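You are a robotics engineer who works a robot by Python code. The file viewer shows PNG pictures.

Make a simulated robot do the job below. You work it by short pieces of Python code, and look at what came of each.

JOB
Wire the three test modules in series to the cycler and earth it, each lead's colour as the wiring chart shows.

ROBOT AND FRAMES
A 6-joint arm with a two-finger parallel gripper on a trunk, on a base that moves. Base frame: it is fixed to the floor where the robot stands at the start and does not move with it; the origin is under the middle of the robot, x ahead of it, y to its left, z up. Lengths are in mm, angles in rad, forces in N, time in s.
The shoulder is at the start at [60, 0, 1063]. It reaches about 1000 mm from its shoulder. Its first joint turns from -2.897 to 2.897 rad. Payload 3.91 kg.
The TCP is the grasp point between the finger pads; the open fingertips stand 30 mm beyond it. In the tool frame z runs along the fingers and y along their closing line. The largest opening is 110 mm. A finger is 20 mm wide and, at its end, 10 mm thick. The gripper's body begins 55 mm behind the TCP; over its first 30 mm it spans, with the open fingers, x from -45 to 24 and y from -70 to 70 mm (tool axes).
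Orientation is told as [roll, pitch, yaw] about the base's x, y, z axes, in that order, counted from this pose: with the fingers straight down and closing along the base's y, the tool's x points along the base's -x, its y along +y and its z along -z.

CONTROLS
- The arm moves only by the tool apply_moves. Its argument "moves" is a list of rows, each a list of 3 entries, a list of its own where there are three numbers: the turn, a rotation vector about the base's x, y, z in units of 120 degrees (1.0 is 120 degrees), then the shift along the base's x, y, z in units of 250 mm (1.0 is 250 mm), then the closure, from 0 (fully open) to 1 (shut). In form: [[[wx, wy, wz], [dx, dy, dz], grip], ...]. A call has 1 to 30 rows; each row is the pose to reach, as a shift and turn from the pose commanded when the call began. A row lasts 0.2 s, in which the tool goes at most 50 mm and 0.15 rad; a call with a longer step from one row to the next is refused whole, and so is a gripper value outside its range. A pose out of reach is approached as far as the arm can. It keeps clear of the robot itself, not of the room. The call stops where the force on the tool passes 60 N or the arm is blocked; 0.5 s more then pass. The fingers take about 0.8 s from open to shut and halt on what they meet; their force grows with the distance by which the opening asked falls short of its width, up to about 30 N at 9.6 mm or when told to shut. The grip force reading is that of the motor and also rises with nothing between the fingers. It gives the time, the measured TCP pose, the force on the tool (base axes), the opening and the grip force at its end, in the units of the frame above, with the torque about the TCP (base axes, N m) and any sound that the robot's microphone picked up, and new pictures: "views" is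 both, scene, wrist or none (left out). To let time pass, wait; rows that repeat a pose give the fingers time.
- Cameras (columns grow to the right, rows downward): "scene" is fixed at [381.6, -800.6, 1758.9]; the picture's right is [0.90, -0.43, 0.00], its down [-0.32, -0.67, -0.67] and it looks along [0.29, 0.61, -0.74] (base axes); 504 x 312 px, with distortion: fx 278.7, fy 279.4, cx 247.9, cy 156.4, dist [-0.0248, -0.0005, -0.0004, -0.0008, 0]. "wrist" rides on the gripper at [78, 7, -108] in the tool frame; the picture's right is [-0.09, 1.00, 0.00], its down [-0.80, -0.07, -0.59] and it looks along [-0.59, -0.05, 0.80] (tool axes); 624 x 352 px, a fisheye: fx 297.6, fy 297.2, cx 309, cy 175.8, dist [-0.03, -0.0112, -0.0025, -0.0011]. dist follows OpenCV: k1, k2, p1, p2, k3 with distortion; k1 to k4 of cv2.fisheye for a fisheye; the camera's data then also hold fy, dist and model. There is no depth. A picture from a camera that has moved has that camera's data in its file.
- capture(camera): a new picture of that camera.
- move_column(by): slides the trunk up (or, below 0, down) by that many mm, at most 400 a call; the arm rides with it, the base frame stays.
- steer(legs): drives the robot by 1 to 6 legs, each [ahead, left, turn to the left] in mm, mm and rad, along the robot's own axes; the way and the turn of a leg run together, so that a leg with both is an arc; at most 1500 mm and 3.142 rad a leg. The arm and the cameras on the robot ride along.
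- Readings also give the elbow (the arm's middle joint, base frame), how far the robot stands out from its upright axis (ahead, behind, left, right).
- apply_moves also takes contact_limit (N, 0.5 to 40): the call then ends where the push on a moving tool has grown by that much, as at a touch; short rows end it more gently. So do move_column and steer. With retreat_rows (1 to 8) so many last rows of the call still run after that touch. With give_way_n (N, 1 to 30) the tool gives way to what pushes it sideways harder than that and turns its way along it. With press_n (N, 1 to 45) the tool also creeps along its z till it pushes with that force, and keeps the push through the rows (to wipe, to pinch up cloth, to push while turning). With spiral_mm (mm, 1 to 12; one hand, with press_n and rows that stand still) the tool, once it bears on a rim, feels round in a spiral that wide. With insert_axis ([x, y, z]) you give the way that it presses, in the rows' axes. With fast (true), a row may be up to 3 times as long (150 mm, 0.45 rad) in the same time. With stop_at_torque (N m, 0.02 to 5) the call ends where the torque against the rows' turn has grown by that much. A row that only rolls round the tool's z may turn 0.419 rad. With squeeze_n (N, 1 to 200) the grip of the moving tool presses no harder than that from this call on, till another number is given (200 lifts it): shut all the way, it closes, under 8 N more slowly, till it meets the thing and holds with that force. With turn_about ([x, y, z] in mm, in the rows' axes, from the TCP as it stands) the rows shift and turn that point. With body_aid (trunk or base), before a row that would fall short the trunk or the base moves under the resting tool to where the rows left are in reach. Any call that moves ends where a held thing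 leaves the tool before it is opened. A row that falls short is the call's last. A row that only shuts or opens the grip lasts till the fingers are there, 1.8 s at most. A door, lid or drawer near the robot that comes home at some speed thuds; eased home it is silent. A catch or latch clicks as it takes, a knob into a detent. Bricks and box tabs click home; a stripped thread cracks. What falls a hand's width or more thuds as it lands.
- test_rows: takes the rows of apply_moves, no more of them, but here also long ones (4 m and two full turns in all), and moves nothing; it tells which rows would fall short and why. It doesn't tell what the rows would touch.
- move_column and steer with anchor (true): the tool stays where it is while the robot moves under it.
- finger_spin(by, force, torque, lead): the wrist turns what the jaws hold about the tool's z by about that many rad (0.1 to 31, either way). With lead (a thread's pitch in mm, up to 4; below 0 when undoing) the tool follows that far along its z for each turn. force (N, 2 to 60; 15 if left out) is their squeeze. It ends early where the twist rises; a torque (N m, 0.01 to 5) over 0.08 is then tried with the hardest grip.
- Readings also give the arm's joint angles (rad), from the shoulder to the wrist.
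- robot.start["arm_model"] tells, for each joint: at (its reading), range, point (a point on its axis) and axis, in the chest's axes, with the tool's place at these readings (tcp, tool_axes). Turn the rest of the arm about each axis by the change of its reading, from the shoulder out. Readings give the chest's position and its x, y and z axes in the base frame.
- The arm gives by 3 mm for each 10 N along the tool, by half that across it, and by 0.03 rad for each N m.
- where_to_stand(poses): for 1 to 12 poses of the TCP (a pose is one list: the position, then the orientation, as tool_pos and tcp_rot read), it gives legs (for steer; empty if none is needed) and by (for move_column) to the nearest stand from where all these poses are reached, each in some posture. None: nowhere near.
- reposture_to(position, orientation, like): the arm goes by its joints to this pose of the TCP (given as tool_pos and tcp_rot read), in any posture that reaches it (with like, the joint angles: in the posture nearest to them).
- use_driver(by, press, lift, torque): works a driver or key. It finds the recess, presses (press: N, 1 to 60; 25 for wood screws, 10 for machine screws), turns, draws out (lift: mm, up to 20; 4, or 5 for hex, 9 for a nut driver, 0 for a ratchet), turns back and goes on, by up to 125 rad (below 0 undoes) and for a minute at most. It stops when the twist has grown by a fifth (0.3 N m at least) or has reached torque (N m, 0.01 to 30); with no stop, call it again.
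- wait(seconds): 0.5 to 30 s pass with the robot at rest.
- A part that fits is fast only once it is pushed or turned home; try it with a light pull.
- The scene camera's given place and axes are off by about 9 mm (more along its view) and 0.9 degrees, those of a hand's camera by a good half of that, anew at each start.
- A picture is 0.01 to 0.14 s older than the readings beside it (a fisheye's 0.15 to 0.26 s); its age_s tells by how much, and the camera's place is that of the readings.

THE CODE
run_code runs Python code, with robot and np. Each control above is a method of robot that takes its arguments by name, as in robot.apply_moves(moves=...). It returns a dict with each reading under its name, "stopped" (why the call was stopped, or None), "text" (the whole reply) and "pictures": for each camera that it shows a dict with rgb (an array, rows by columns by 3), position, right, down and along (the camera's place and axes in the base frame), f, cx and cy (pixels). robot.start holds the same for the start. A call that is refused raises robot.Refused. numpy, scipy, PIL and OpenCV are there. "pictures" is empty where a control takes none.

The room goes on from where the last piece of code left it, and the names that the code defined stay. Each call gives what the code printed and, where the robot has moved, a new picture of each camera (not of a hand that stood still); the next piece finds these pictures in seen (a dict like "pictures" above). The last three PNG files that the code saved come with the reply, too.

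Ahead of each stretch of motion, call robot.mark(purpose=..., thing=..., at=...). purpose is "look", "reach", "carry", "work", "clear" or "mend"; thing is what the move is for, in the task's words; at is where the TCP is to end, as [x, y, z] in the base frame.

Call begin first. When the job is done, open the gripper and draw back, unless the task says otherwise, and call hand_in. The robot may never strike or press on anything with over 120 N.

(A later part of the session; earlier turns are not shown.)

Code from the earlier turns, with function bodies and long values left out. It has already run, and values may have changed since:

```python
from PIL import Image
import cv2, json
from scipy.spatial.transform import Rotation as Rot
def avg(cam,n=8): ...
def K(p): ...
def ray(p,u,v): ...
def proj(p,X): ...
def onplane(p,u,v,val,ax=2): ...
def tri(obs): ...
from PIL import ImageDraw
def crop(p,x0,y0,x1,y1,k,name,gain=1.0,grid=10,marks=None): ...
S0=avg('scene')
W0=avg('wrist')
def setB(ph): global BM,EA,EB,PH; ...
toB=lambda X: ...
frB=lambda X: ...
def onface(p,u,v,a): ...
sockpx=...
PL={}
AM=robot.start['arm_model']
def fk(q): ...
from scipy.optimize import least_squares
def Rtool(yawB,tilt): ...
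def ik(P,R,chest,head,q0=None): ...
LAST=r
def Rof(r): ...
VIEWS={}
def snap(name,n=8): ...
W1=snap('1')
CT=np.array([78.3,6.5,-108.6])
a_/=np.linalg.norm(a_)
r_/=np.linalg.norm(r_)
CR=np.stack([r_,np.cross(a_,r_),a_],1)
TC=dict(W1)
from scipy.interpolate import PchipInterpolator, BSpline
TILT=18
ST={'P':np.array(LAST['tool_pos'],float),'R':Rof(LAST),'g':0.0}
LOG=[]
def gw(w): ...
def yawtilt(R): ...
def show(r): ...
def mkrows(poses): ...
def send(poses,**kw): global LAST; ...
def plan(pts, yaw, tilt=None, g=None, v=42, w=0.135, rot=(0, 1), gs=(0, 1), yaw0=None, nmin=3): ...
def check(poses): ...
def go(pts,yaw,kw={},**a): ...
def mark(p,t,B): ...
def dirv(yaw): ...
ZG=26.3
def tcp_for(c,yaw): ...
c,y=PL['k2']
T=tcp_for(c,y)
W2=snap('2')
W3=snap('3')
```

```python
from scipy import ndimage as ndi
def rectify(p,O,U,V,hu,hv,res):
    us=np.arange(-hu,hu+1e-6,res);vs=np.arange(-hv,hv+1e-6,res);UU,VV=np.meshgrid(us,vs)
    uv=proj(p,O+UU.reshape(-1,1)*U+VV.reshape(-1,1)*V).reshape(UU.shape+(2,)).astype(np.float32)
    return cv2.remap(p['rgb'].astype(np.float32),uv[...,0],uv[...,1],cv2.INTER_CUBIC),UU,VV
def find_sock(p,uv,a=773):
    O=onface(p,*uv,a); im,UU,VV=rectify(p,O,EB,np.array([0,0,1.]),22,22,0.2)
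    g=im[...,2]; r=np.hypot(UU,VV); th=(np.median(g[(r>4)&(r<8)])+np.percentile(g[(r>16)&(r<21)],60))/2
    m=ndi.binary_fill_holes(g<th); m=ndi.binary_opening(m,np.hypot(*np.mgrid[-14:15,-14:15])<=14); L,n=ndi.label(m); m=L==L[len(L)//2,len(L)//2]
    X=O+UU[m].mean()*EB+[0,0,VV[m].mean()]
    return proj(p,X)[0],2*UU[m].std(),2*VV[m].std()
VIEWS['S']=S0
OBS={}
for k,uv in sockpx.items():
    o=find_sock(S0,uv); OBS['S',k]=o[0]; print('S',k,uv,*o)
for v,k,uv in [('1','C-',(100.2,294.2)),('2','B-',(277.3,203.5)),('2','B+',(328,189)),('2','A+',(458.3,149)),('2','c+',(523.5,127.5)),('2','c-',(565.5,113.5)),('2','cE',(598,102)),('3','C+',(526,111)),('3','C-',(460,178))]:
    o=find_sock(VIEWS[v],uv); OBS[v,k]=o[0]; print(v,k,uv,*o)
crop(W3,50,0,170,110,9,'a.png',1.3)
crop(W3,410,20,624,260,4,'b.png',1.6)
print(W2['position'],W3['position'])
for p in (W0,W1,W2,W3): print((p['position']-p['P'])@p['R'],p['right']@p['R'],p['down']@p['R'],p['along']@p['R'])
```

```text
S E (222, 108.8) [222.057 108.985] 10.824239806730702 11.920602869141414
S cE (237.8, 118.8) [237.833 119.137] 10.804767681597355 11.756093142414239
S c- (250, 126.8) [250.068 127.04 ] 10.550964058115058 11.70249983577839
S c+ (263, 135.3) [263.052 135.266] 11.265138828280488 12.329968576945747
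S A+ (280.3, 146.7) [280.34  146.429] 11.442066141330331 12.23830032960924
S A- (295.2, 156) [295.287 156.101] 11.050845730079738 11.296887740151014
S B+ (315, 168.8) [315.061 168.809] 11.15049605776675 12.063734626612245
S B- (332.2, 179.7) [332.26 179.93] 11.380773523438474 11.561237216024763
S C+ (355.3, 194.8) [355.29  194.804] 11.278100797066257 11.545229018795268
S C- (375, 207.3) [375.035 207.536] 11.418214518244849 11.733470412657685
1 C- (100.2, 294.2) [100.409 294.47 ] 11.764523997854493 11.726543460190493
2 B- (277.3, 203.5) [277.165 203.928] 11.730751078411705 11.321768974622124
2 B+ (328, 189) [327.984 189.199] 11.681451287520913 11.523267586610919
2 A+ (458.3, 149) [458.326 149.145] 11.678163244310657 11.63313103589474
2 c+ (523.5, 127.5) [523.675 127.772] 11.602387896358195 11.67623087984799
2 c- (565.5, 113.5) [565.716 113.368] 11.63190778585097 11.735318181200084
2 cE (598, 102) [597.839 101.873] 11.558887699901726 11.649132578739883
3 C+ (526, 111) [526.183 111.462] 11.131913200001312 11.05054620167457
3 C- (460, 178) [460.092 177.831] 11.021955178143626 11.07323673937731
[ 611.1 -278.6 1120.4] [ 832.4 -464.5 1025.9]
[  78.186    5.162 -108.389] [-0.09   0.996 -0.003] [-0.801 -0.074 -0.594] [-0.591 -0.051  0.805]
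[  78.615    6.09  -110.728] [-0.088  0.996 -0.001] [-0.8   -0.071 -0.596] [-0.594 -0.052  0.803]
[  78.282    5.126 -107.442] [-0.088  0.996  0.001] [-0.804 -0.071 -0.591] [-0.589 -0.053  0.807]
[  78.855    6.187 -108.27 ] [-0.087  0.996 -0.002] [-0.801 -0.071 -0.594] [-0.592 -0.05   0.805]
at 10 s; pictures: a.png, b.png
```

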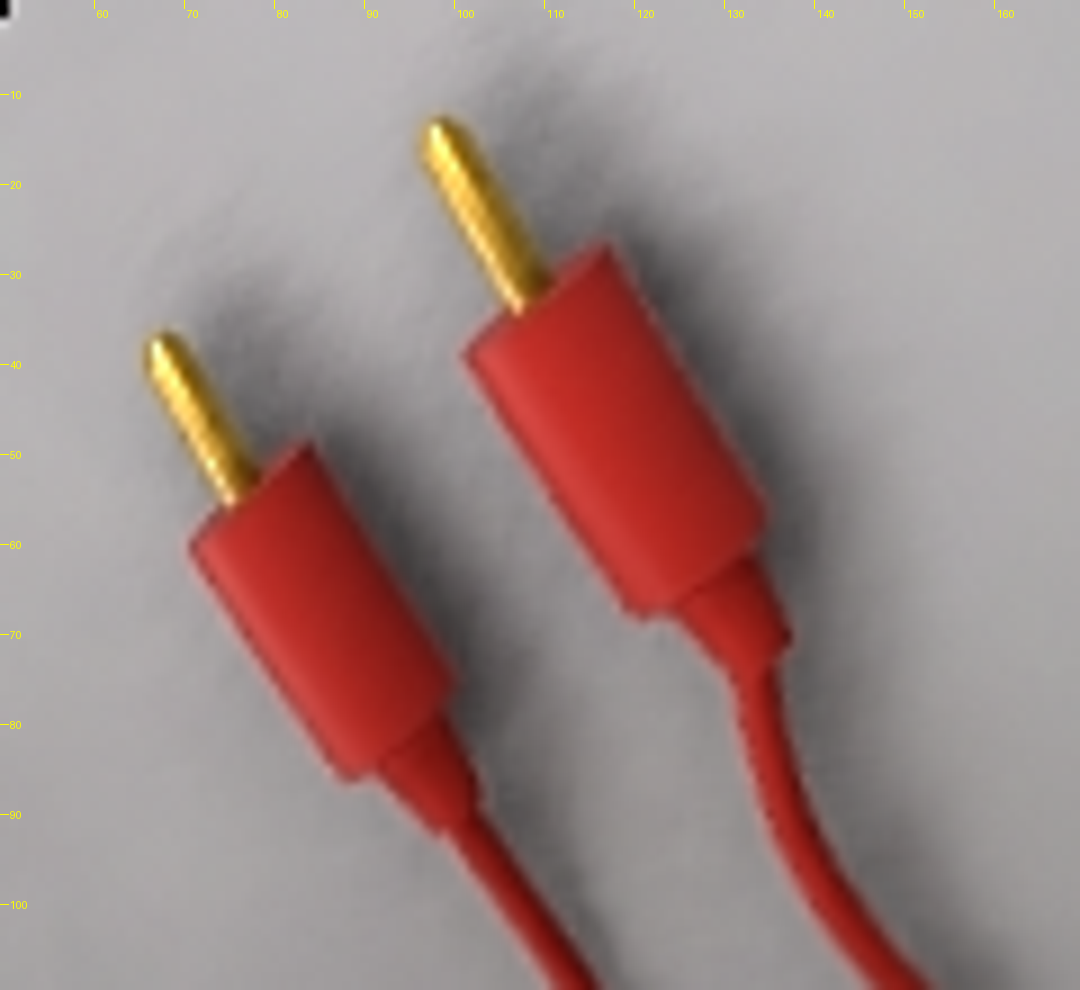

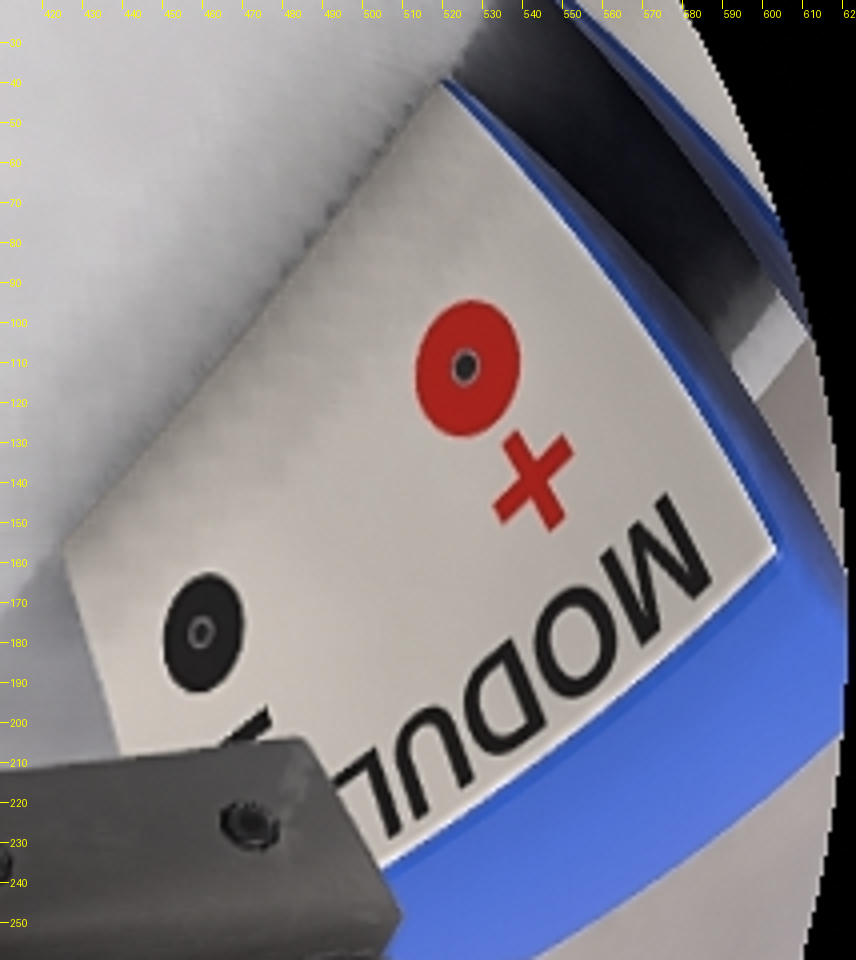

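```python
OBS.update({('3','r1t'):(67.3,37.3),('3','r2t'):(98,13.8),('2','r1t'):(65.4,90.8),('2','r2t'):(85.6,98.5),('S','r1t'):(316,270.1),('S','r2t'):(317,258.9),('1','r1t'):(55,213),('1','r2t'):(64.3,222.3),
('3','k2t'):(328,127.2),('2','k2t'):(147.5,181.3),('S','k2t'):(362,236),
('3','r1f'):(76.9,54.2),('3','r2f'):(109.3,32.5),('2','r1f'):(65.4,99.8),('2','r2f'):(85.5,107.4),
('0','g1t'):(297,198.7),('S','g1t'):(158.8,129.1),('0','g2t'):(311.2,211.6),('S','g2t'):(164,124.6),('0','o2t'):(241.5,181.3),('S','o2t'):(153.2,143.8),('1','o3t'):(235.5,174.2),('S','o3t'):(190.8,185),('1','o4t'):(241,192.6),('S','o4t'):(199,179.6),
('0','corner'):(276,122.5),('1','corner'):(479,133.5),('S','corner'):(129.7,141.3),
('3','CBl'):(520,39),('S','CBl'):(344.5,196),('3','CB'):(425.3,156.5),('S','CB'):(380,219.3),('1','CB'):(98.5,282),('2','AB'):(258.8,183)})
OBS['2','BB']=OBS.pop(('2','AB'));OBS['2','BB']=(260,182.7);OBS['S','BB']=(337,191.5)
FING=[((10,55,30),(410,118)),((10,-55,30),(211,133.7)),((-10,55,30),(407,147)),((-10,-55,30),(219,162)),((10,14.85,30),(338.8,121.5)),((10,-14.85,30),(280.3,126.3)),((10,30.4,30),(366.7,120))]
CT=np.array([78.4,6.5,-108.4])
def Rc(p): 
    U,_,Vt=np.linalg.svd(np.stack([p['right'],p['down'],p['along']],1)); return U@Vt
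def adj(p,x):
    R=Rc(p); q=dict(p); q['position']=p['position']+R@x[:3]; R=R@Rot.from_rotvec(x[3:6]).as_matrix(); q.update(right=R[:,0],down=R[:,1],along=R[:,2]); return q
TC['position']=CT
SK=list(sockpx)
def BA(fs=1.5,verbose=True,ps=0.5):
    global XW,XS,PTS,XV
    names=sorted({k for v,k in OBS}); vs=sorted({v for v,k in OBS}-{'S'})
    X0=[]
    for n in names:
        o=[(VIEWS[v],*OBS[v,k]) for v,k in OBS if k==n]
        X0.append(toB(onface(*o[0],773)) if n in SK else toB(tri(o)[0]))
    x0=np.r_[np.zeros(12+6*len(vs)),773,0,905,np.ravel(X0)]; n0=12+6*len(vs)
    keys=list(OBS); byv={v:[k for vv,k in keys if vv==v] for v in vs+['S']}
    def f(x):
        X=dict(zip(names,x[n0+3:].reshape(-1,3))); res=[]
        for v,ks in byv.items():
            c=adj(S0,x[6:12]) if v=='S' else adj(VIEWS[v],x[:6]+x[12+6*vs.index(v):18+6*vs.index(v)])
            e=proj(c,frB([X[k] for k in ks]))-np.array([OBS[v,k] for k in ks])
            res.append((e/np.array([0.2 if k in SK else 0.6 for k in ks])[:,None]).ravel())
        res.append(x[:6]/[3,3,3,.006,.006,.006]);res.append(x[6:12]/[6,6,9,.01,.01,.01])
        res.append((x[12:n0].reshape(-1,6)/[ps,ps,ps,ps*.002,ps*.002,ps*.002]).ravel())
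        res.append([(X[k][0]-x[n0]-x[n0+1]*(X[k][1]+440))/0.5 for k in SK]);res.append([(X[k][2]-x[n0+2])/0.2 for k in SK])
        res.append(((proj(adj(TC,x[:6]),[a for a,b in FING])-[b for a,b in FING])/fs).ravel())
        return np.concatenate(res)
    s=least_squares(f,x0,x_scale='jac',loss='soft_l1',f_scale=2); x=s.x; sd=np.sqrt(np.diag(np.linalg.inv(s.jac.T@s.jac)))
    XW,XS=x[:6],x[6:12];PTS=dict(zip(names,x[n0+3:].reshape(-1,3)));XV=dict(zip(vs,x[12:n0].reshape(-1,6)))
    print('cost',2*s.cost,'dof',len(s.fun)-len(x),'XW',XW*[1,1,1,1e3,1e3,1e3],sd[:6]*[1,1,1,1e3,1e3,1e3],'\nXS',XS,'face',x[n0:n0+3]*[1,1e3,1],sd[n0:n0+3])
    print('fing',s.fun[-2*len(FING):]*fs)
    if verbose:
        for v in vs: print(v,XV[v]*[1,1,1,1e3,1e3,1e3])
        for i,n in enumerate(names): print(n,PTS[n].round(1),sd[n0+3+3*i:n0+6+3*i].round(1))
BA(50,False);BA()
```

```text
cost 22.398192066874117 dof 67 XW [-0.944 -0.652 -0.668 -5.283  4.243  0.638] [2.013 2.413 2.077 3.446 2.557 2.46 ] 
XS [ 4.852 -0.763 -4.558 -0.003  0.009 -0.012] face [782.326 -11.597 906.154] [3.164 0.003 3.228]
fing [ 0.928 -0.479 -2.288 -0.176  0.873  2.006 -1.518  1.303 -1.787 -0.209 -0.121 -0.482 -0.198 -0.505]
cost 26.662641791025642 dof 67 XW [-1.574 -0.402 -2.393 -5.906  5.55   0.929] [0.505 0.614 1.07  3.182 2.01  2.249] 
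XS [ 5.283 -0.846 -4.277 -0.002  0.008 -0.012] face [780.901 -11.652 907.948] [1.688 0.002 1.52 ]
fing [ 0.535 -0.498 -0.637 -0.406  0.515  1.638 -0.044  0.819 -1.319 -0.272  0.966 -0.611 -0.077 -0.544]
0 [ 0.054 -0.023 -0.006  0.032  0.097  0.009]
1 [-0.139 -0.123  0.173  0.39  -0.244  1.273]
2 [ 0.166  0.426 -0.265 -0.699  0.402 -1.266]
3 [-0.112 -0.227  0.145  0.083 -0.109 -0.002]
A+ [ 780.6 -417.8  907.9] [1.7 1.  1.5]
A- [ 781.5 -497.6  907.9] [1.7 1.3 1.5]
B+ [ 782.6 -596.6  908. ] [1.6 1.  1.5]
B- [ 783.5 -676.4  907.9] [1.6 1.2 1.5]
BB [ 784.5 -710.5  859.6] [3.  2.2 2.9]
C+ [ 785.  -775.9  908. ] [1.6 1.1 1.5]
C- [ 785.8 -855.8  907.9] [1.6 1.5 1.5]
CB [ 790.7 -891.2  858.1] [2.7 2.5 2.7]
CBl [ 790.8 -742.7  855.8] [7.6 1.3 7.4]
E [776.4 -52.5 907.9] [2.2 2.7 1.5]
c+ [ 779.5 -319.1  908. ] [1.8 1.3 1.5]
c- [ 778.6 -240.1  908. ] [1.9 1.7 1.5]
cE [ 777.7 -161.2  908. ] [2.  2.1 1.5]
corner [359.  129.8 854.2] [1.4 1.1 2.4]
g1t [498.   93.6 860.6] [2.4 1.7 3.3]
g2t [534.8 102.7 861.8] [2.6 1.7 3.3]
k2t [ 682.4 -876.8  864.8] [1.3 2.1 2.2]
o2t [424.5  28.2 860.9] [1.9 1.9 3. ]
o3t [ 398.9 -278.4  864.6] [2.2 1.4 3.2]
o4t [ 439.8 -279.   862.2] [2.4 1.4 3.2]
r1f [ 479.3 -842.6  864.9] [1.1 1.4 1.6]
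r1t [ 471.1 -827.4  864.6] [0.9 1.1 1.4]
r2f [ 512.4 -823.4  864.9] [1.  1.3 1.6]
r2t [ 503.5 -808.5  865.1] [0.9 1.1 1.4]
at 10 s; pictures: none, as the robot has not moved
```

```python
setB(PH+0.01165)
def cam(v): return adj(S0,XS) if v=='S' else adj(VIEWS[v] if isinstance(v,str) else v,XW)
BA(verbose=False); print({k:PTS[k].round(1) for k in SK})
DIM=dict(r=7.,L=28.,pin=18.,tail=10.)
def plug_parts(c,d,dim=None):
    D=dim or DIM; d=d/np.linalg.norm(d); e1=np.cross(d,[0.01,0.02,1]);e1/=np.linalg.norm(e1);e2=np.cross(d,e1)
    t=np.linspace(0,2*np.pi,48,endpoint=False); circ=np.outer(np.cos(t),e1)+np.outer(np.sin(t),e2); h=D['L']/2
    ring=lambda s,r:c+s*d+r*circ
    return [np.vstack([ring(-h,D['r']),ring(h,D['r'])]),np.vstack([ring(h,2),ring(h+D['pin']-2,2),ring(h+D['pin']-1,1.73),ring(h+D['pin']-.27,1),ring(h+D['pin'],.1)]),np.vstack([ring(-h,4.3),ring(-h-D['tail'],3))])]
from scipy.spatial import ConvexHull
def outline(p,parts):
    H=[]
    for X in parts:
        uv=proj(p,X);h=ConvexHull(uv);H.append((uv[h.vertices],h.equations))
    P=[];N=[]
    for i,(V,_) in enumerate(H):
        V=np.vstack([V,V[:1]]);s=np.r_[0,np.cumsum(np.linalg.norm(np.diff(V,axis=0),axis=1))];t=np.arange(0,s[-1],0.5)
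        Q=np.stack([np.interp(t,s,V[:,0]),np.interp(t,s,V[:,1])],1);T=np.roll(Q,-1,0)-np.roll(Q,1,0);T/=np.linalg.norm(T,axis=1)[:,None]+1e-9
        keep=np.ones(len(Q),bool)
        for j,(_,E) in enumerate(H):
            if j!=i: keep&=(Q@E[:,:2].T+E[:,2]).max(1)>0.3
        P.append(Q[keep]);N.append(np.stack([T[:,1],-T[:,0]],1)[keep])
    return np.vstack(P),np.vstack(N)
def samp(im,Q): return np.stack([ndi.map_coordinates(im[...,k],[Q[:,1],Q[:,0]],order=1,mode='nearest') for k in range(3)],1)
def escore(p,parts,hs=(0.6,1.2)):
    Q,N=outline(p,parts); return np.mean([np.linalg.norm(samp(p['rgb'],Q+h*N)-samp(p['rgb'],Q-h*N),axis=1)**0.7 for h in hs])
from scipy.optimize import minimize
def overlay(p,partsl,name,gain=1.4,extra=None,pad=22):
    Q=np.vstack([outline(p,x)[0] for x in partsl]+([extra] if extra is not None else []));x0,y0=(Q.min(0)-pad).astype(int);x1,y1=(Q.max(0)+pad).astype(int);k=max(2,int(800/max(x1-x0,y1-y0)))
    crop(p,x0,y0,x1,y1,k,name,gain);im=Image.open(name);d=ImageDraw.Draw(im)
    for u,v in Q[::2]: X=(u-x0+.5)*k;Y=(v-y0+.5)*k;d.ellipse([X-1,Y-1,X+1,Y+1],fill=(0,255,255))
    im.save(name)
ZP=865.
def fit_plug(p,uvc,uvt,free=False,z=None):
    z=z or ZP; c=toB(onplane(p,*uvc,z));t=toB(onplane(p,*uvt,z));x=np.array([c[0],c[1],np.degrees(np.arctan2(*(t-c)[1::-1]))])
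    st=[1.5,1.5,4]
    if free=='dim': x=np.r_[x,DIM['r'],DIM['L'],DIM['pin']];st+=[.4,1,1]
    if free=='pose': x=np.r_[x,z,0];st+=[1.5,3]
    def mk(x):
        if free=='pose': return plug_parts(frB([x[0],x[1],x[3]]),frB(dirv(x[2])+[0,0,np.radians(x[4])]))
        return plug_parts(frB([x[0],x[1],z]),frB(dirv(x[2])),dict(DIM,r=x[3],L=x[4],pin=x[5]) if free else None)
    for hs,k in [((1,2,3),1),((0.6,1.2),.5),((0.6,1.2),.3)]:
        s=minimize(lambda x:-escore(p,mk(x),hs),x,method='Nelder-Mead',options=dict(initial_simplex=np.vstack([x,x+np.diag(st)*k]),xatol=.03,fatol=.003));x=s.x
    print('plug',x.round(2),'score',round(-s.fun,1)); return np.array([x[0],x[1],z]),x[2],mk(x)
p=cam('3')
f=[fit_plug(p,a,b,'dim') for a,b in [((118,47),(98,13)),((84.5,67),(67,37)),((326.5,97),(328,128)),((271.5,102),(277.5,132))]]
overlay(p,[f[0][2],f[1][2]],'a.png');overlay(p,[f[2][2],f[3][2]],'b.png')
```

```text
Traceback (most recent call last):
  File "code13", line 10
    return [np.vstack([ring(-h,D['r']),ring(h,D['r'])]),np.vstack([ring(h,2),ring(h+D['pin']-2,2),ring(h+D['pin']-1,1.73),ring(h+D['pin']-.27,1),ring(h+D['pin'],.1)]),np.vstack([ring(-h,4.3),ring(-h-D['tail'],3))])]
                                                                                                                                                                                                                   ^
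SyntaxError: closing parenthesis ')' does not match opening parenthesis '['
at 10 s; pictures: none, as the robot has not moved
```

```python
setB(np.radians(20.65)+0.01165)
def cam(v): return adj(S0,XS) if v=='S' else adj(VIEWS[v] if isinstance(v,str) else v,XW)
BA(verbose=False); print({k:PTS[k].round(1) for k in SK})
DIM=dict(r=7.,L=28.,pin=18.,tail=10.)
def plug_parts(c,d,dim=None):
    D=dim or DIM; d=d/np.linalg.norm(d); e1=np.cross(d,[0.01,0.02,1]);e1/=np.linalg.norm(e1);e2=np.cross(d,e1)
    t=np.linspace(0,2*np.pi,48,endpoint=False); circ=np.outer(np.cos(t),e1)+np.outer(np.sin(t),e2); h=D['L']/2; e=h+D['pin']
    rings=lambda *a: np.vstack([c+s*d+r*circ for s,r in a])
    return [rings((-h,D['r']),(h,D['r'])), rings((h,2),(e-2,2),(e-1,1.73),(e-.27,1),(e,.1)), rings((-h,4.3),(-h-D['tail'],3))]
from scipy.spatial import ConvexHull
def outline(p,parts):
    H=[]
    for X in parts:
        uv=proj(p,X);h=ConvexHull(uv);H.append((uv[h.vertices],h.equations))
    P=[];N=[]
    for i,(V,_) in enumerate(H):
        V=np.vstack([V,V[:1]]);s=np.r_[0,np.cumsum(np.linalg.norm(np.diff(V,axis=0),axis=1))];t=np.arange(0,s[-1],0.5)
        Q=np.stack([np.interp(t,s,V[:,0]),np.interp(t,s,V[:,1])],1);T=np.roll(Q,-1,0)-np.roll(Q,1,0);T/=np.linalg.norm(T,axis=1)[:,None]+1e-9
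        keep=np.ones(len(Q),bool)
        for j,(_,E) in enumerate(H):
            if j!=i: keep&=(Q@E[:,:2].T+E[:,2]).max(1)>0.3
        P.append(Q[keep]);N.append(np.stack([T[:,1],-T[:,0]],1)[keep])
    return np.vstack(P),np.vstack(N)
def samp(im,Q): return np.stack([ndi.map_coordinates(im[...,k],[Q[:,1],Q[:,0]],order=1,mode='nearest') for k in range(3)],1)
def escore(p,parts,hs=(0.6,1.2)):
    Q,N=outline(p,parts); return np.mean([np.linalg.norm(samp(p['rgb'],Q+h*N)-samp(p['rgb'],Q-h*N),axis=1)**0.7 for h in hs])
from scipy.optimize import minimize
def overlay(p,partsl,name,gain=1.4,extra=None,pad=22):
    Q=np.vstack([outline(p,x)[0] for x in partsl]+([extra] if extra is not None else []));x0,y0=(Q.min(0)-pad).astype(int);x1,y1=(Q.max(0)+pad).astype(int);k=max(2,int(700/max(x1-x0,y1-y0)))
    crop(p,x0,y0,x1,y1,k,name,gain);im=Image.open(name);d=ImageDraw.Draw(im)
    for u,v in Q[::2]: X=(u-x0+.5)*k;Y=(v-y0+.5)*k;d.ellipse([X-1,Y-1,X+1,Y+1],fill=(0,255,255))
    im.save(name)
ZP=865.
def fit_plug(p,uvc,uvt,free=False,z=None):
    z=z or ZP; c=toB(onplane(p,*uvc,z));t=toB(onplane(p,*uvt,z));x=np.array([c[0],c[1],np.degrees(np.arctan2(*(t-c)[1::-1]))])
    st=[1.5,1.5,4]
    if free=='dim': x=np.r_[x,DIM['r'],DIM['L'],DIM['pin']];st+=[.4,1,1]
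    if free=='pose': x=np.r_[x,z,0];st+=[1.5,3]
    def mk(x):
        if free=='pose': return plug_parts(frB([x[0],x[1],x[3]]),frB(dirv(x[2])+[0,0,np.radians(x[4])]))
        return plug_parts(frB([x[0],x[1],z]),frB(dirv(x[2])),dict(DIM,r=x[3],L=x[4],pin=x[5]) if free else None)
    for hs,k in [((1,2,3),1),((0.6,1.2),.5),((0.6,1.2),.3)]:
        s=minimize(lambda x:-escore(p,mk(x),hs),x,method='Nelder-Mead',options=dict(initial_simplex=np.vstack([x,x+np.diag(st)*k]),xatol=.03,fatol=.003));x=s.x
    print('plug',x.round(2),'score',round(-s.fun,1)); return np.array([x[0],x[1],z]),x[2],mk(x)
p=cam('3')
f=[fit_plug(p,a,b,'dim') for a,b in [((118,47),(98,13)),((84.5,67),(67,37)),((326.5,97),(328,128)),((271.5,102),(277.5,132))]]
overlay(p,[f[0][2],f[1][2]],'a.png');overlay(p,[f[2][2],f[3][2]],'b.png')
```

```text
cost 26.66260773446721 dof 67 XW [-1.574 -0.402 -2.393 -5.906  5.55   0.929] [0.505 0.614 1.07  3.182 2.01  2.249] 
XS [ 5.283 -0.846 -4.277 -0.002  0.008 -0.012] face [775.722  -0.001 907.948] [1.696 0.002 1.52 ]
fing [ 0.535 -0.498 -0.637 -0.406  0.515  1.638 -0.045  0.819 -1.319 -0.272  0.966 -0.611 -0.077 -0.544]
{'E': array([775.7, -61.5, 907.9]), 'cE': array([ 775.8, -170.3,  908. ]), 'c-': array([ 775.7, -249.2,  908. ]), 'c+': array([ 775.7, -328.1,  908. ]), 'A+': array([ 775.7, -426.9,  907.9]), 'A-': array([ 775.7, -506.7,  907.9]), 'B+': array([ 775.6, -605.7,  908. ]), 'B-': array([ 775.6, -685.5,  907.9]), 'C+': array([ 775.9, -785. ,  908. ]), 'C-': array([ 775.8, -864.9,  907.9])}
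plug [ 509.28 -841.77  119.6     6.83   27.73   17.72] score 16.3
plug [ 475.84 -860.96  117.46    6.9    27.49   18.16] score 16.5
plug [ 661.2  -856.83  -67.65    6.8    27.9    16.83] score 20.8
plug [ 625.19 -871.69  -67.63    6.74   28.17   14.76] score 17.7
at 10 s; pictures: a.png, b.png
```

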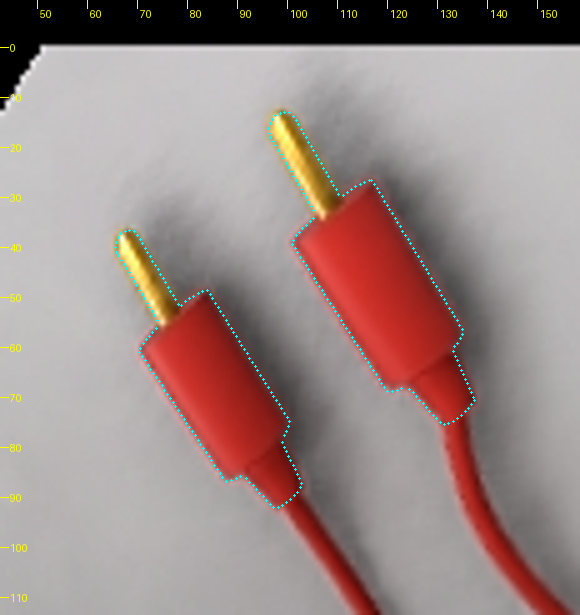

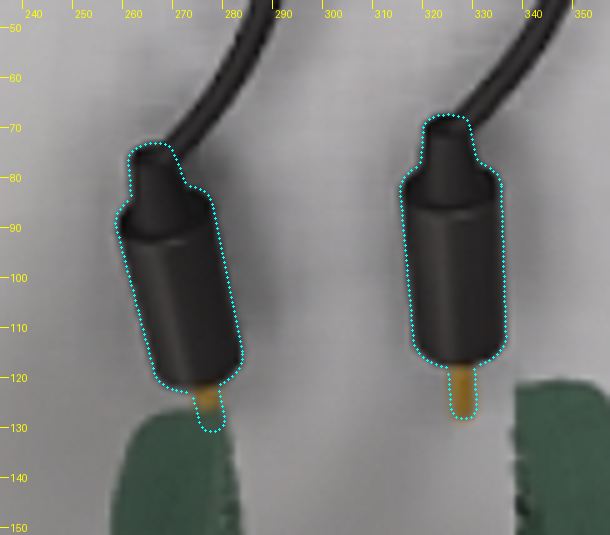

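```python
def toolpose(p):
    R=Rc(p)@CR.T; return p['position']-R@CT,R
def sync(p):
    P,R=toolpose(p); print('sync',toB(P).round(1),np.round(yawtilt(R),2),'d',toB(P-ST['P']).round(1),'read',toB(p['P']-P).round(1)); ST['P']=P
sync(W3)
c,y,_=fit_plug(cam('3'),(326.5,97),(328,128)); T=tcp_for(c-1.0*dirv(y),y); print(T)
mark('reach','black lead',T)
r=go([T+[0,0,25],T+[0,0,4]],y,v=18)
W4=snap('4'); sync(W4)
p=cam('4'); f=fit_plug(p,*proj(p,frB([c,c+32*dirv(y)]))); overlay(p,[f[2]],'a.png',pad=40)
```

```text
sync [ 640.9 -838.   947. ] [-68.03  18.  ] d [ 0.5 -2.7  3. ] read [ 0.2 -0.4  0.4]
plug [ 661.15 -856.73  -67.85] score 20.2
[ 657.712 -848.277  890.013]
t 12.1 B [ 659.  -847.1  893.7] yaw/tilt [-67.8  18. ] F(B) [-0.7 -0.4  0.7] M [0.03 0.01 0.  ] w 29.7 0.0 stop None err [ 1.3  1.1 -0.3]
    joint angles: [0.44, 1.08, 0.0, 1.058, -0.297, 0.785, 0.915]
    joints allow a turn about the tool's z of: [2.094, -3.84]
sync [ 656.8 -848.7  893.6] [-67.75  17.96] d [-1.  -0.4 -0.4] read [2.3 1.6 0.1]
plug [ 658.91 -858.95  -67.54] score 12.6
at 12 s; pictures: scene, wrist, a.png
```

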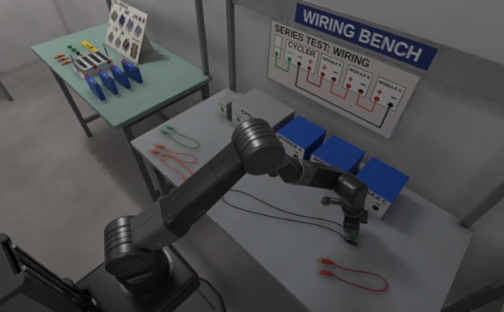

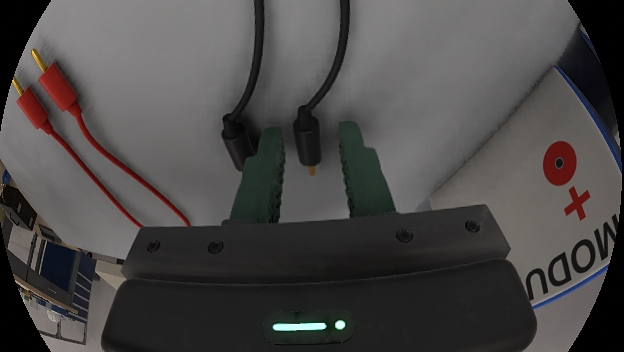

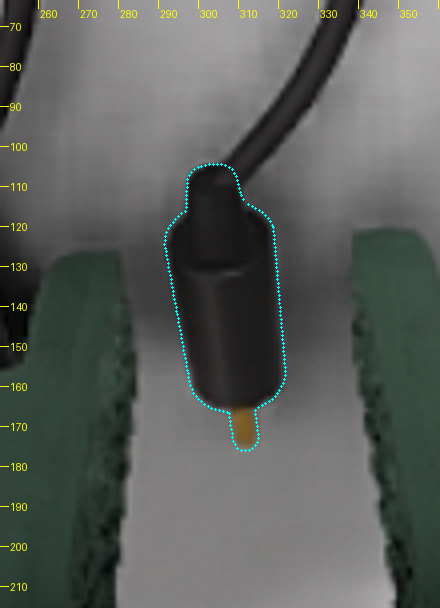

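```python
T=tcp_for(f[0]-1.0*dirv(y),y); P0=toB(ST['P']); print(T-P0)
ps=[(frB([*(P0+(T-P0)*min(1,i/2))[:2],P0[2]-1.2*i]),ST['R'],ST['g']) for i in range(1,9)]
r=send(ps,contact_limit=2.5)
for v in '1234':
    p=VIEWS[v];P,R,_=fk(p['q']);H=Rot.from_euler('z',0.358).as_matrix();P=H@P+[183.4,-409.7,1063.4]
    print(v,toB(P).round(1),toB(p['P']-P).round(1),toB(toolpose(p)[0]-P).round(1))
print([(l['chest position'],l['robot x, y, heading'],l['trunk travel left (down, up)'],l['chest axes'][0]) for l in LOG])
```

```text
[-1.285 -1.775 -3.571]
t 13.4 B [ 656.1 -848.9  890.4] yaw/tilt [-67.6  17.9] F(B) [-0.4  1.4  0.9] M [0.08 0.01 0.03] w 29.7 0.0 stop stopped in row 4: the force on the tool changed by as much as was asked; the commanded pose now lies on the row's line, as far along as the tool got err [0. 0. 0.]
    joint angles: [0.443, 1.082, 0.0, 1.061, -0.295, 0.782, 0.911]
    joints allow a turn about the tool's z of: [2.094, -3.84]
    stopped in row 4: the force on the tool changed by as much as was asked; the commanded pose now lies on the row's line, as far along as the tool got
1 [ 209.6 -147.3 1132.1] [-0.1  2.4 -2.4] [-0.1  2.1  0.1]
2 [ 563.8 -528.4 1042.3] [1.6 0.5 0.1] [ 1.1 -0.9 -1.3]
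3 [ 638.9 -837.3  949.1] [ 2.2 -1.2 -1.7] [ 2.  -0.7 -2.1]
4 [ 656.9 -846.7  895.6] [ 2.1 -0.4 -1.9] [-0.1 -2.  -2. ]
[([184.4, -410.9, 1063.8], [185.0, -409.4, 0.356], [-478.0, 62.0], [0.9366, 0.3504, -0.0008]), ([185.8, -410.2, 1063.2], [185.0, -409.4, 0.356], [-478.0, 62.0], [0.9366, 0.3504, -0.0016]), ([186.0, -410.2, 1063.2], [185.0, -409.3, 0.356], [-478.0, 62.0], [0.9366, 0.3505, -0.0017]), ([185.9, -410.2, 1063.2], [184.9, -409.3, 0.356], [-478.0, 62.0], [0.9366, 0.3504, -0.0016])]
at 13 s; pictures: scene, wrist
```

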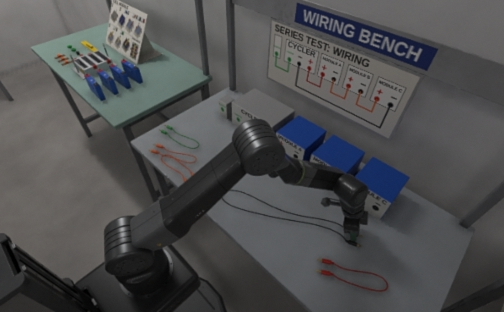

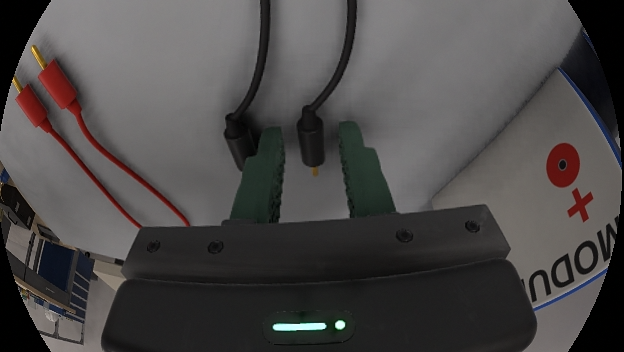

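```python
W5=snap('5')
r=send([(ST['P']+[0,0,0.6],ST['R'],gw(20)),(ST['P']+[0,0,0.6],ST['R'],1.0)])
W6=snap('6')
AX=np.array([-np.cos(np.radians(TILT)),0,np.sin(np.radians(TILT))]); UP=np.array([-np.sin(np.radians(TILT)),0,-np.cos(np.radians(TILT))]); EY=np.array([0,1.,0])
def fit_held(p,name=None,free=True):
    q=adj(TC,XW);q['rgb']=p['rgb']
    def cd(x): return np.array([0,0,ZG])+x[0]*AX+x[1]*EY+x[2]*UP, AX+np.radians(x[3])*EY+np.radians(x[4])*UP
    x=np.array([1.,0,0,0,0])
    for hs,k in [((1,2,3),1),((0.6,1.2),.5),((0.6,1.2),.3)]:
        s=minimize(lambda x:-escore(q,plug_parts(*cd(x)),hs)+0.1*(x[2]**2+(x[4]/2)**2),x,method='Nelder-Mead',options=dict(initial_simplex=np.vstack([x,x+np.diag([1.5,1,1,2,2])*k]),xatol=.03,fatol=.003));x=s.x
    c,d=cd(x);tip=c+32*d/np.linalg.norm(d)
    print('held along,side,up,yaw,pitch',x.round(2),'score',round(-s.fun,1),'tip px',proj(q,tip)[0].round(1))
    if name: overlay(q,[plug_parts(c,d)],name,1.8)
    return c,d,tip
H=fit_held(W5,'b.png');H=fit_held(W6,'a.png')
```

```text
t 14.8 B [ 656.7 -848.8  891.5] yaw/tilt [-67.7  18. ] F(B) [-0.   0.8 -0.2] M [-0.03  0.01 -0.03] w 12.5 29.6 stop None err [0.6 0.1 0.5]
    joint angles: [0.443, 1.082, 0.0, 1.059, -0.295, 0.78, 0.911]
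    joints allow a turn about the tool's z of: [2.094, -3.84]
held along,side,up,yaw,pitch [ 1.    0.23 -2.1  -0.06 -0.98] score 12.6 tip px [315.1 174.7]
held along,side,up,yaw,pitch [-0.02 -0.23 -1.24 -0.32 -1.57] score 11.5 tip px [314.  174.5]
at 15 s; pictures: scene, wrist, b.png, a.png
```

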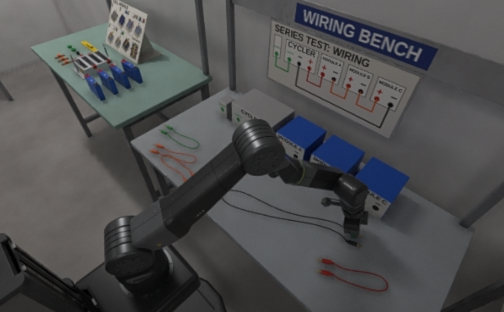

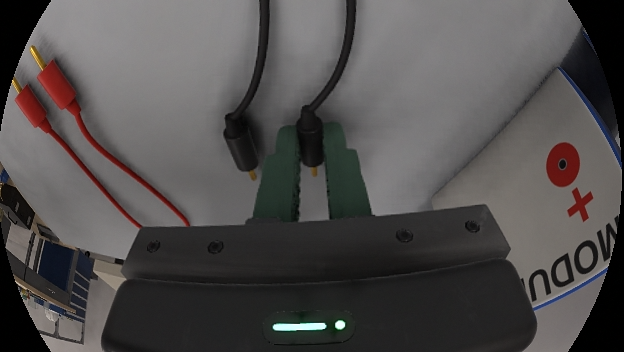

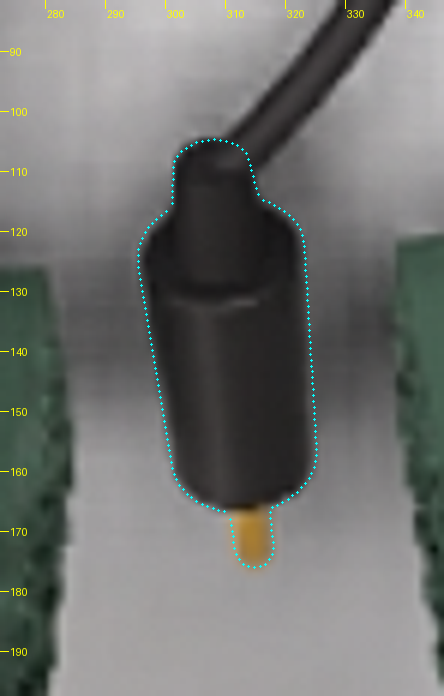

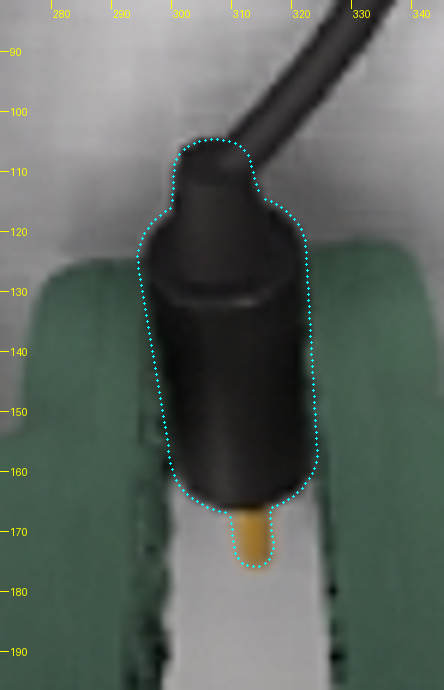

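```python
print('cycler top',toB(onface(cam('2'),522,189,775.7)),toB(onface(cam('S'),271.5,126,775.7)))
def tcp_sock(k,gap): return tcp_for(PTS[k]-[32.5+gap,0,0],0)+[0,0,1.0]
mark('carry','black lead',tcp_sock('c-',-18))
P0=toB(ST['P']); T=tcp_sock('c-',16)
r=go([P0+[0,0,55],[660,-600,955],[665,-260,940],T],0,rot=(0.05,0.85))
W7=snap('7'); H=fit_held(W7,'a.png')
crop(W7,0,0,624,240,2,'b.png',1.4,grid=50,marks=proj(cam('7'),frB([PTS[k] for k in SK])))
crop(W7,275,150,355,225,11,'c.png',1.8)
```

```text
cycler top [ 775.7   -369.642  986.152] [ 775.7   -369.103  988.458]
t 19.7 B [ 721.6 -250.5  934.1] yaw/tilt [-0.1 18. ] F(B) [ 0.1 -0.   0.6] M [ 0.   -0.02 -0.01] w 12.5 30.5 stop None err [ 2.5 -1.3  0.1]
    joint angles: [-0.454, 0.948, 0.0, 1.192, -0.201, 0.724, 0.572]
    joints allow a turn about the tool's z of: [2.443, -3.491]
held along,side,up,yaw,pitch [-0.03 -0.12 -1.22 -0.39 -1.66] score 15.5 tip px [314.1 174.5]
at 20 s; pictures: scene, wrist, a.png, b.png, c.png
```

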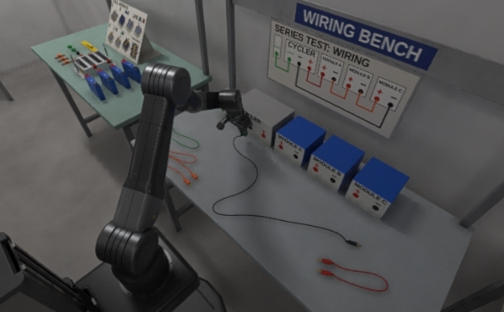

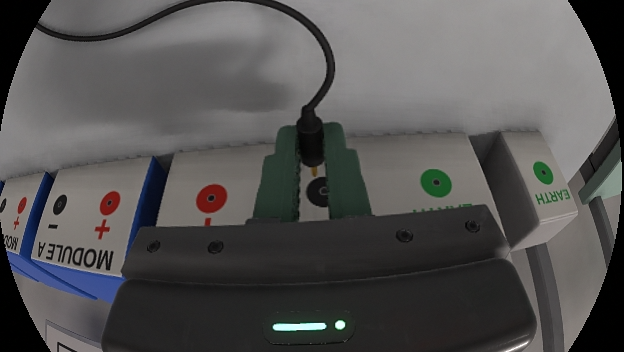

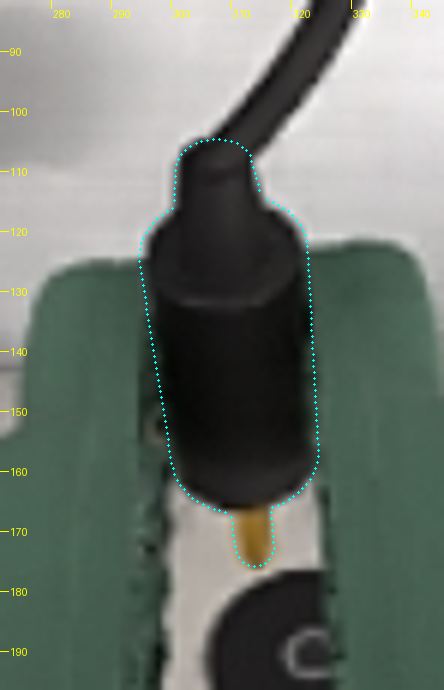

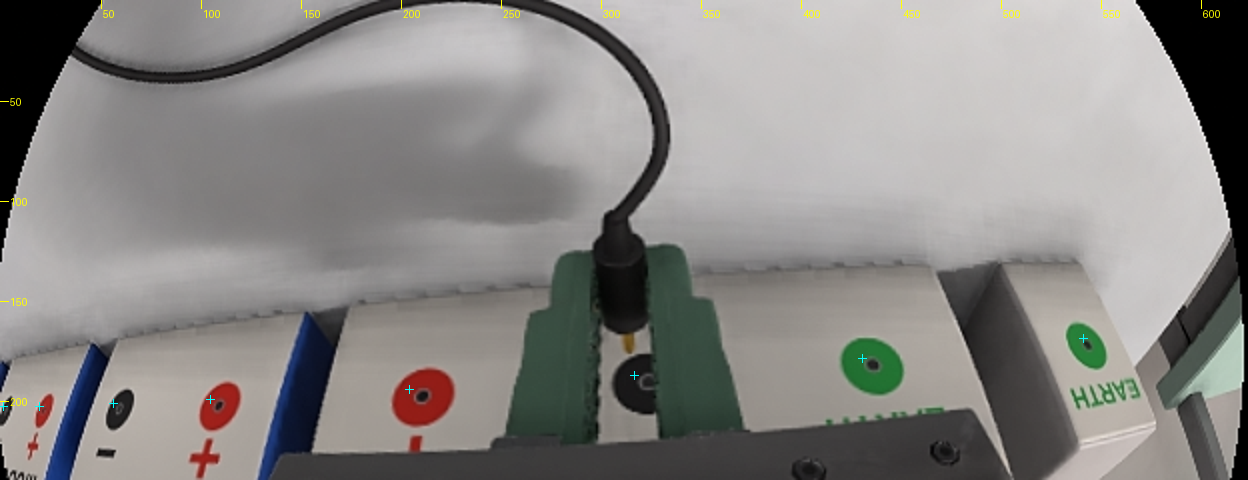

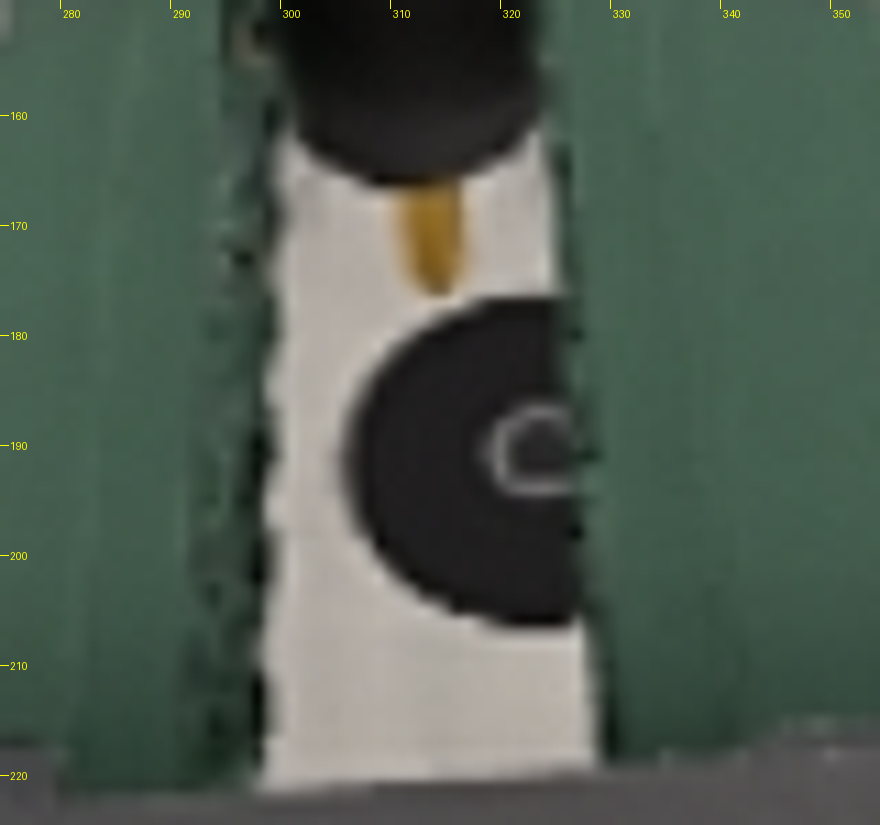

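```python
ds=[(VIEWS[v]['position']-VIEWS[v]['P'])@VIEWS[v]['R'] for v in '01234567']; print(np.mean(ds,0),np.std(ds,0))
CT=np.array([78.2,6.6,-108.2]); TC['position']=CT
CR=Rot.from_matrix([VIEWS[v]['R'].T@Rc(VIEWS[v]) for v in '01234567']).mean().as_matrix(); TC.update(right=CR[:,0],down=CR[:,1],along=CR[:,2]); print(CR.T)
def fuse(p):
    if 'raw' not in p: p['raw']=(p['position'].copy(),Rc(p))
    R=p['raw'][1]@CR.T;P=p['raw'][0]-R@CT
    P=(P+p['P'])/2;R=Rot.from_matrix([R,p['R']]).mean().as_matrix();C=R@CR
    p.update(position=P+R@CT,right=C[:,0],down=C[:,1],along=C[:,2]);return p
for v in '01234567': fuse(VIEWS[v])
snap0=snap
def snap(n): return fuse(snap0(n))
def addobs(v,ks):
    for k in ks:
        uv=proj(cam(v),frB(PTS[k]))[0]; o=find_sock(cam(v),uv,776); o=find_sock(cam(v),o[0],776); ok=10.3<o[1]<12.8 and abs(o[1]-o[2])<.35
        if ok: OBS[v,k]=o[0]
        print(v,k,o[0].round(1),(o[0]-uv).round(1),round(o[1],2),round(o[2],2),ok)
addobs('7',['E','cE','c+','A+','A-','B+']); OBS['7','c-']=(323.6,190.9)
for v in '456': addobs(v,['C+'])
def BA(fs=1.0,verbose=True,ps=0.7):
    global XW,XS,PTS,XV,FACE
    names=sorted({k for v,k in OBS}); vs=sorted({v for v,k in OBS}-{'S'})
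    X0=[PTS[n] for n in names]
    x0=np.r_[XW,XS,np.zeros(6*len(vs)),776,0,908,np.ravel(X0)]; n0=12+6*len(vs)
    keys=list(OBS); byv={v:[k for vv,k in keys if vv==v] for v in vs+['S']}
    def f(x):
        X=dict(zip(names,x[n0+3:].reshape(-1,3))); res=[]
        for v,ks in byv.items():
            if v=='S': c=adj(S0,x[6:12])
            else:
                e=x[12+6*vs.index(v):18+6*vs.index(v)]; c=adj(VIEWS[v],x[:6]+np.r_[e[:3]+np.cross(e[3:],CT@CR),e[3:]])
            e=proj(c,frB([X[k] for k in ks]))-np.array([OBS[v,k] for k in ks])
            res.append((e/np.array([0.15 if k in SK else 0.6 for k in ks])[:,None]).ravel())
        res.append(x[:6]/[3,3,3,.006,.006,.006]);res.append(x[6:12]/[6,6,9,.01,.01,.01])
        res.append((x[12:n0].reshape(-1,6)/[ps,ps,ps,ps*.002,ps*.002,ps*.002]).ravel())
        res.append([(X[k][0]-x[n0]-x[n0+1]*(X[k][1]+440))/0.3 for k in SK]);res.append([(X[k][2]-x[n0+2])/0.1 for k in SK])
        res.append([(X[k][2]-865.3)/2 for k in names if k[-1] in 'tf'])
        res.append(((proj(adj(TC,x[:6]),[a for a,b in FING])-[b for a,b in FING])/fs).ravel())
        return np.concatenate(res)
    s=least_squares(f,x0,x_scale='jac',loss='soft_l1',f_scale=2); x=s.x; sd=np.sqrt(np.diag(np.linalg.inv(s.jac.T@s.jac)))
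    XW,XS=x[:6],x[6:12];PTS=dict(zip(names,x[n0+3:].reshape(-1,3)));XV=dict(zip(vs,x[12:n0].reshape(-1,6)));FACE=x[n0:n0+3]
    print('cost',2*s.cost,'dof',len(s.fun)-len(x),'XW',XW*[1,1,1,1e3,1e3,1e3],sd[:6]*[1,1,1,1e3,1e3,1e3],'\nXS',XS,'face',x[n0:n0+3]*[1,1e3,1],sd[n0:n0+3])
    print('spacing',np.diff([PTS[k][1] for k in SK]))
    if verbose:
        for v in vs: print(v,XV[v]*[1,1,1,1e3,1e3,1e3])
        for i,n in enumerate(names): print(n,PTS[n].round(1),sd[n0+3+3*i:n0+6+3*i].round(1))
BA()
H=fit_held(W7)
```

```text
[  78.103    5.925 -108.848] [0.441 1.076 1.003]
[[-0.088  0.996 -0.001]
 [-0.801 -0.071 -0.594]
 [-0.592 -0.052  0.805]]
7 E [543.  172.3] [1.3 3.2] 11.53 11.66 True
7 cE [435.8 182.3] [4.3 3.3] 11.57 11.71 True
7 c+ [210.9 197.9] [6. 3.] 11.75 11.7 True
7 A+ [109.3 202.6] [4.2 2.6] 11.88 11.65 True
7 A- [ 59.3 204.2] [3.1 2.2] 11.81 11.65 True
7 B+ [ 21.5 204.9] [2.  1.8] 11.71 11.71 True
4 C+ [559.1 162.7] [-2.9  0.3] 12.2 12.06 True
5 C+ [562.4 164.5] [-3.2 -1.1] 12.2 12.03 True
6 C+ [562.4 164. ] [-2.6 -0.3] 12.16 12.02 True
cost 40.638714896123744 dof 97 XW [-1.545 -0.164 -3.795 -6.263  4.576  2.183] [0.334 0.397 0.651 2.006 1.394 1.392] 
XS [  3.845   2.275 -10.129   0.002   0.008  -0.011] face [777.923   3.726 907.785] [0.953 0.002 0.775]
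spacing [-109.646  -79.769  -79.82   -99.818  -80.309  -99.986  -80.315 -100.056  -80.431]
0 [ 0.069  0.139 -0.043 -0.237  0.1   -0.039]
1 [ 0.089  0.314  0.117 -0.718  0.092  0.932]
2 [ 0.315  0.169 -0.532  0.557  0.266 -1.089]
3 [-0.633 -0.196  1.006 -0.191 -0.424  0.142]
4 [ 0.273 -0.019 -0.328  0.005  0.148 -0.004]
5 [ 0.377  0.656 -0.437  0.06   0.193  0.33 ]
6 [ 0.162  0.222 -0.188  0.023  0.086  0.122]
7 [-0.292 -1.42   0.057  0.246 -0.174 -0.27 ]
A+ [ 778.  -425.3  907.8] [1.  0.6 0.8]
A- [ 777.7 -505.6  907.8] [0.9 0.7 0.8]
B+ [ 777.3 -605.6  907.8] [1.  0.7 0.8]
B- [ 777.  -685.9  907.8] [1.  0.8 0.8]
BB [ 777.4 -720.   859.4] [2.8 2.  2.6]
C+ [ 776.7 -785.9  907.8] [1.1 0.7 0.8]
C- [ 776.3 -866.4  907.8] [1.1 1.  0.8]
CB [ 780.4 -901.8  857.9] [2.5 2.3 2.3]
CBl [ 783.1 -752.7  855.1] [7.3 1.1 7.1]
E [779.4 -56.2 907.8] [1.3 1.3 0.8]
c+ [ 778.3 -325.4  907.8] [1.  0.6 0.8]
c- [ 778.6 -245.6  907.8] [1.1 0.7 0.8]
cE [ 778.9 -165.9  907.8] [1.2 0.9 0.8]
corner [360.3 125.8 855.4] [1.2 1.1 1.9]
g1t [497.   89.1 864.9] [1.8 1.5 1.6]
g2t [534.2  97.5 865.3] [2.  1.5 1.6]
k2t [ 671.8 -885.5  864.9] [1.  1.5 1.4]
o2t [423.3  24.8 864.9] [1.5 1.6 1.6]
o3t [ 394.6 -282.4  865.8] [1.6 1.2 1.7]
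o4t [ 434.4 -283.2  864.9] [1.8 1.2 1.7]
r1f [ 468.4 -848.3  864.9] [1.1 1.2 1.2]
r1t [ 460.3 -833.1  864.5] [0.9 1.  1. ]
r2f [ 501.9 -829.6  864.9] [0.9 1.1 1.2]
r2t [ 493.2 -814.6  865. ] [0.8 0.9 1. ]
held along,side,up,yaw,pitch [-0.08 -0.1  -1.11 -0.43 -1.29] score 15.8 tip px [314.1 174.7]
at 20 s; pictures: none, as the robot has not moved
```

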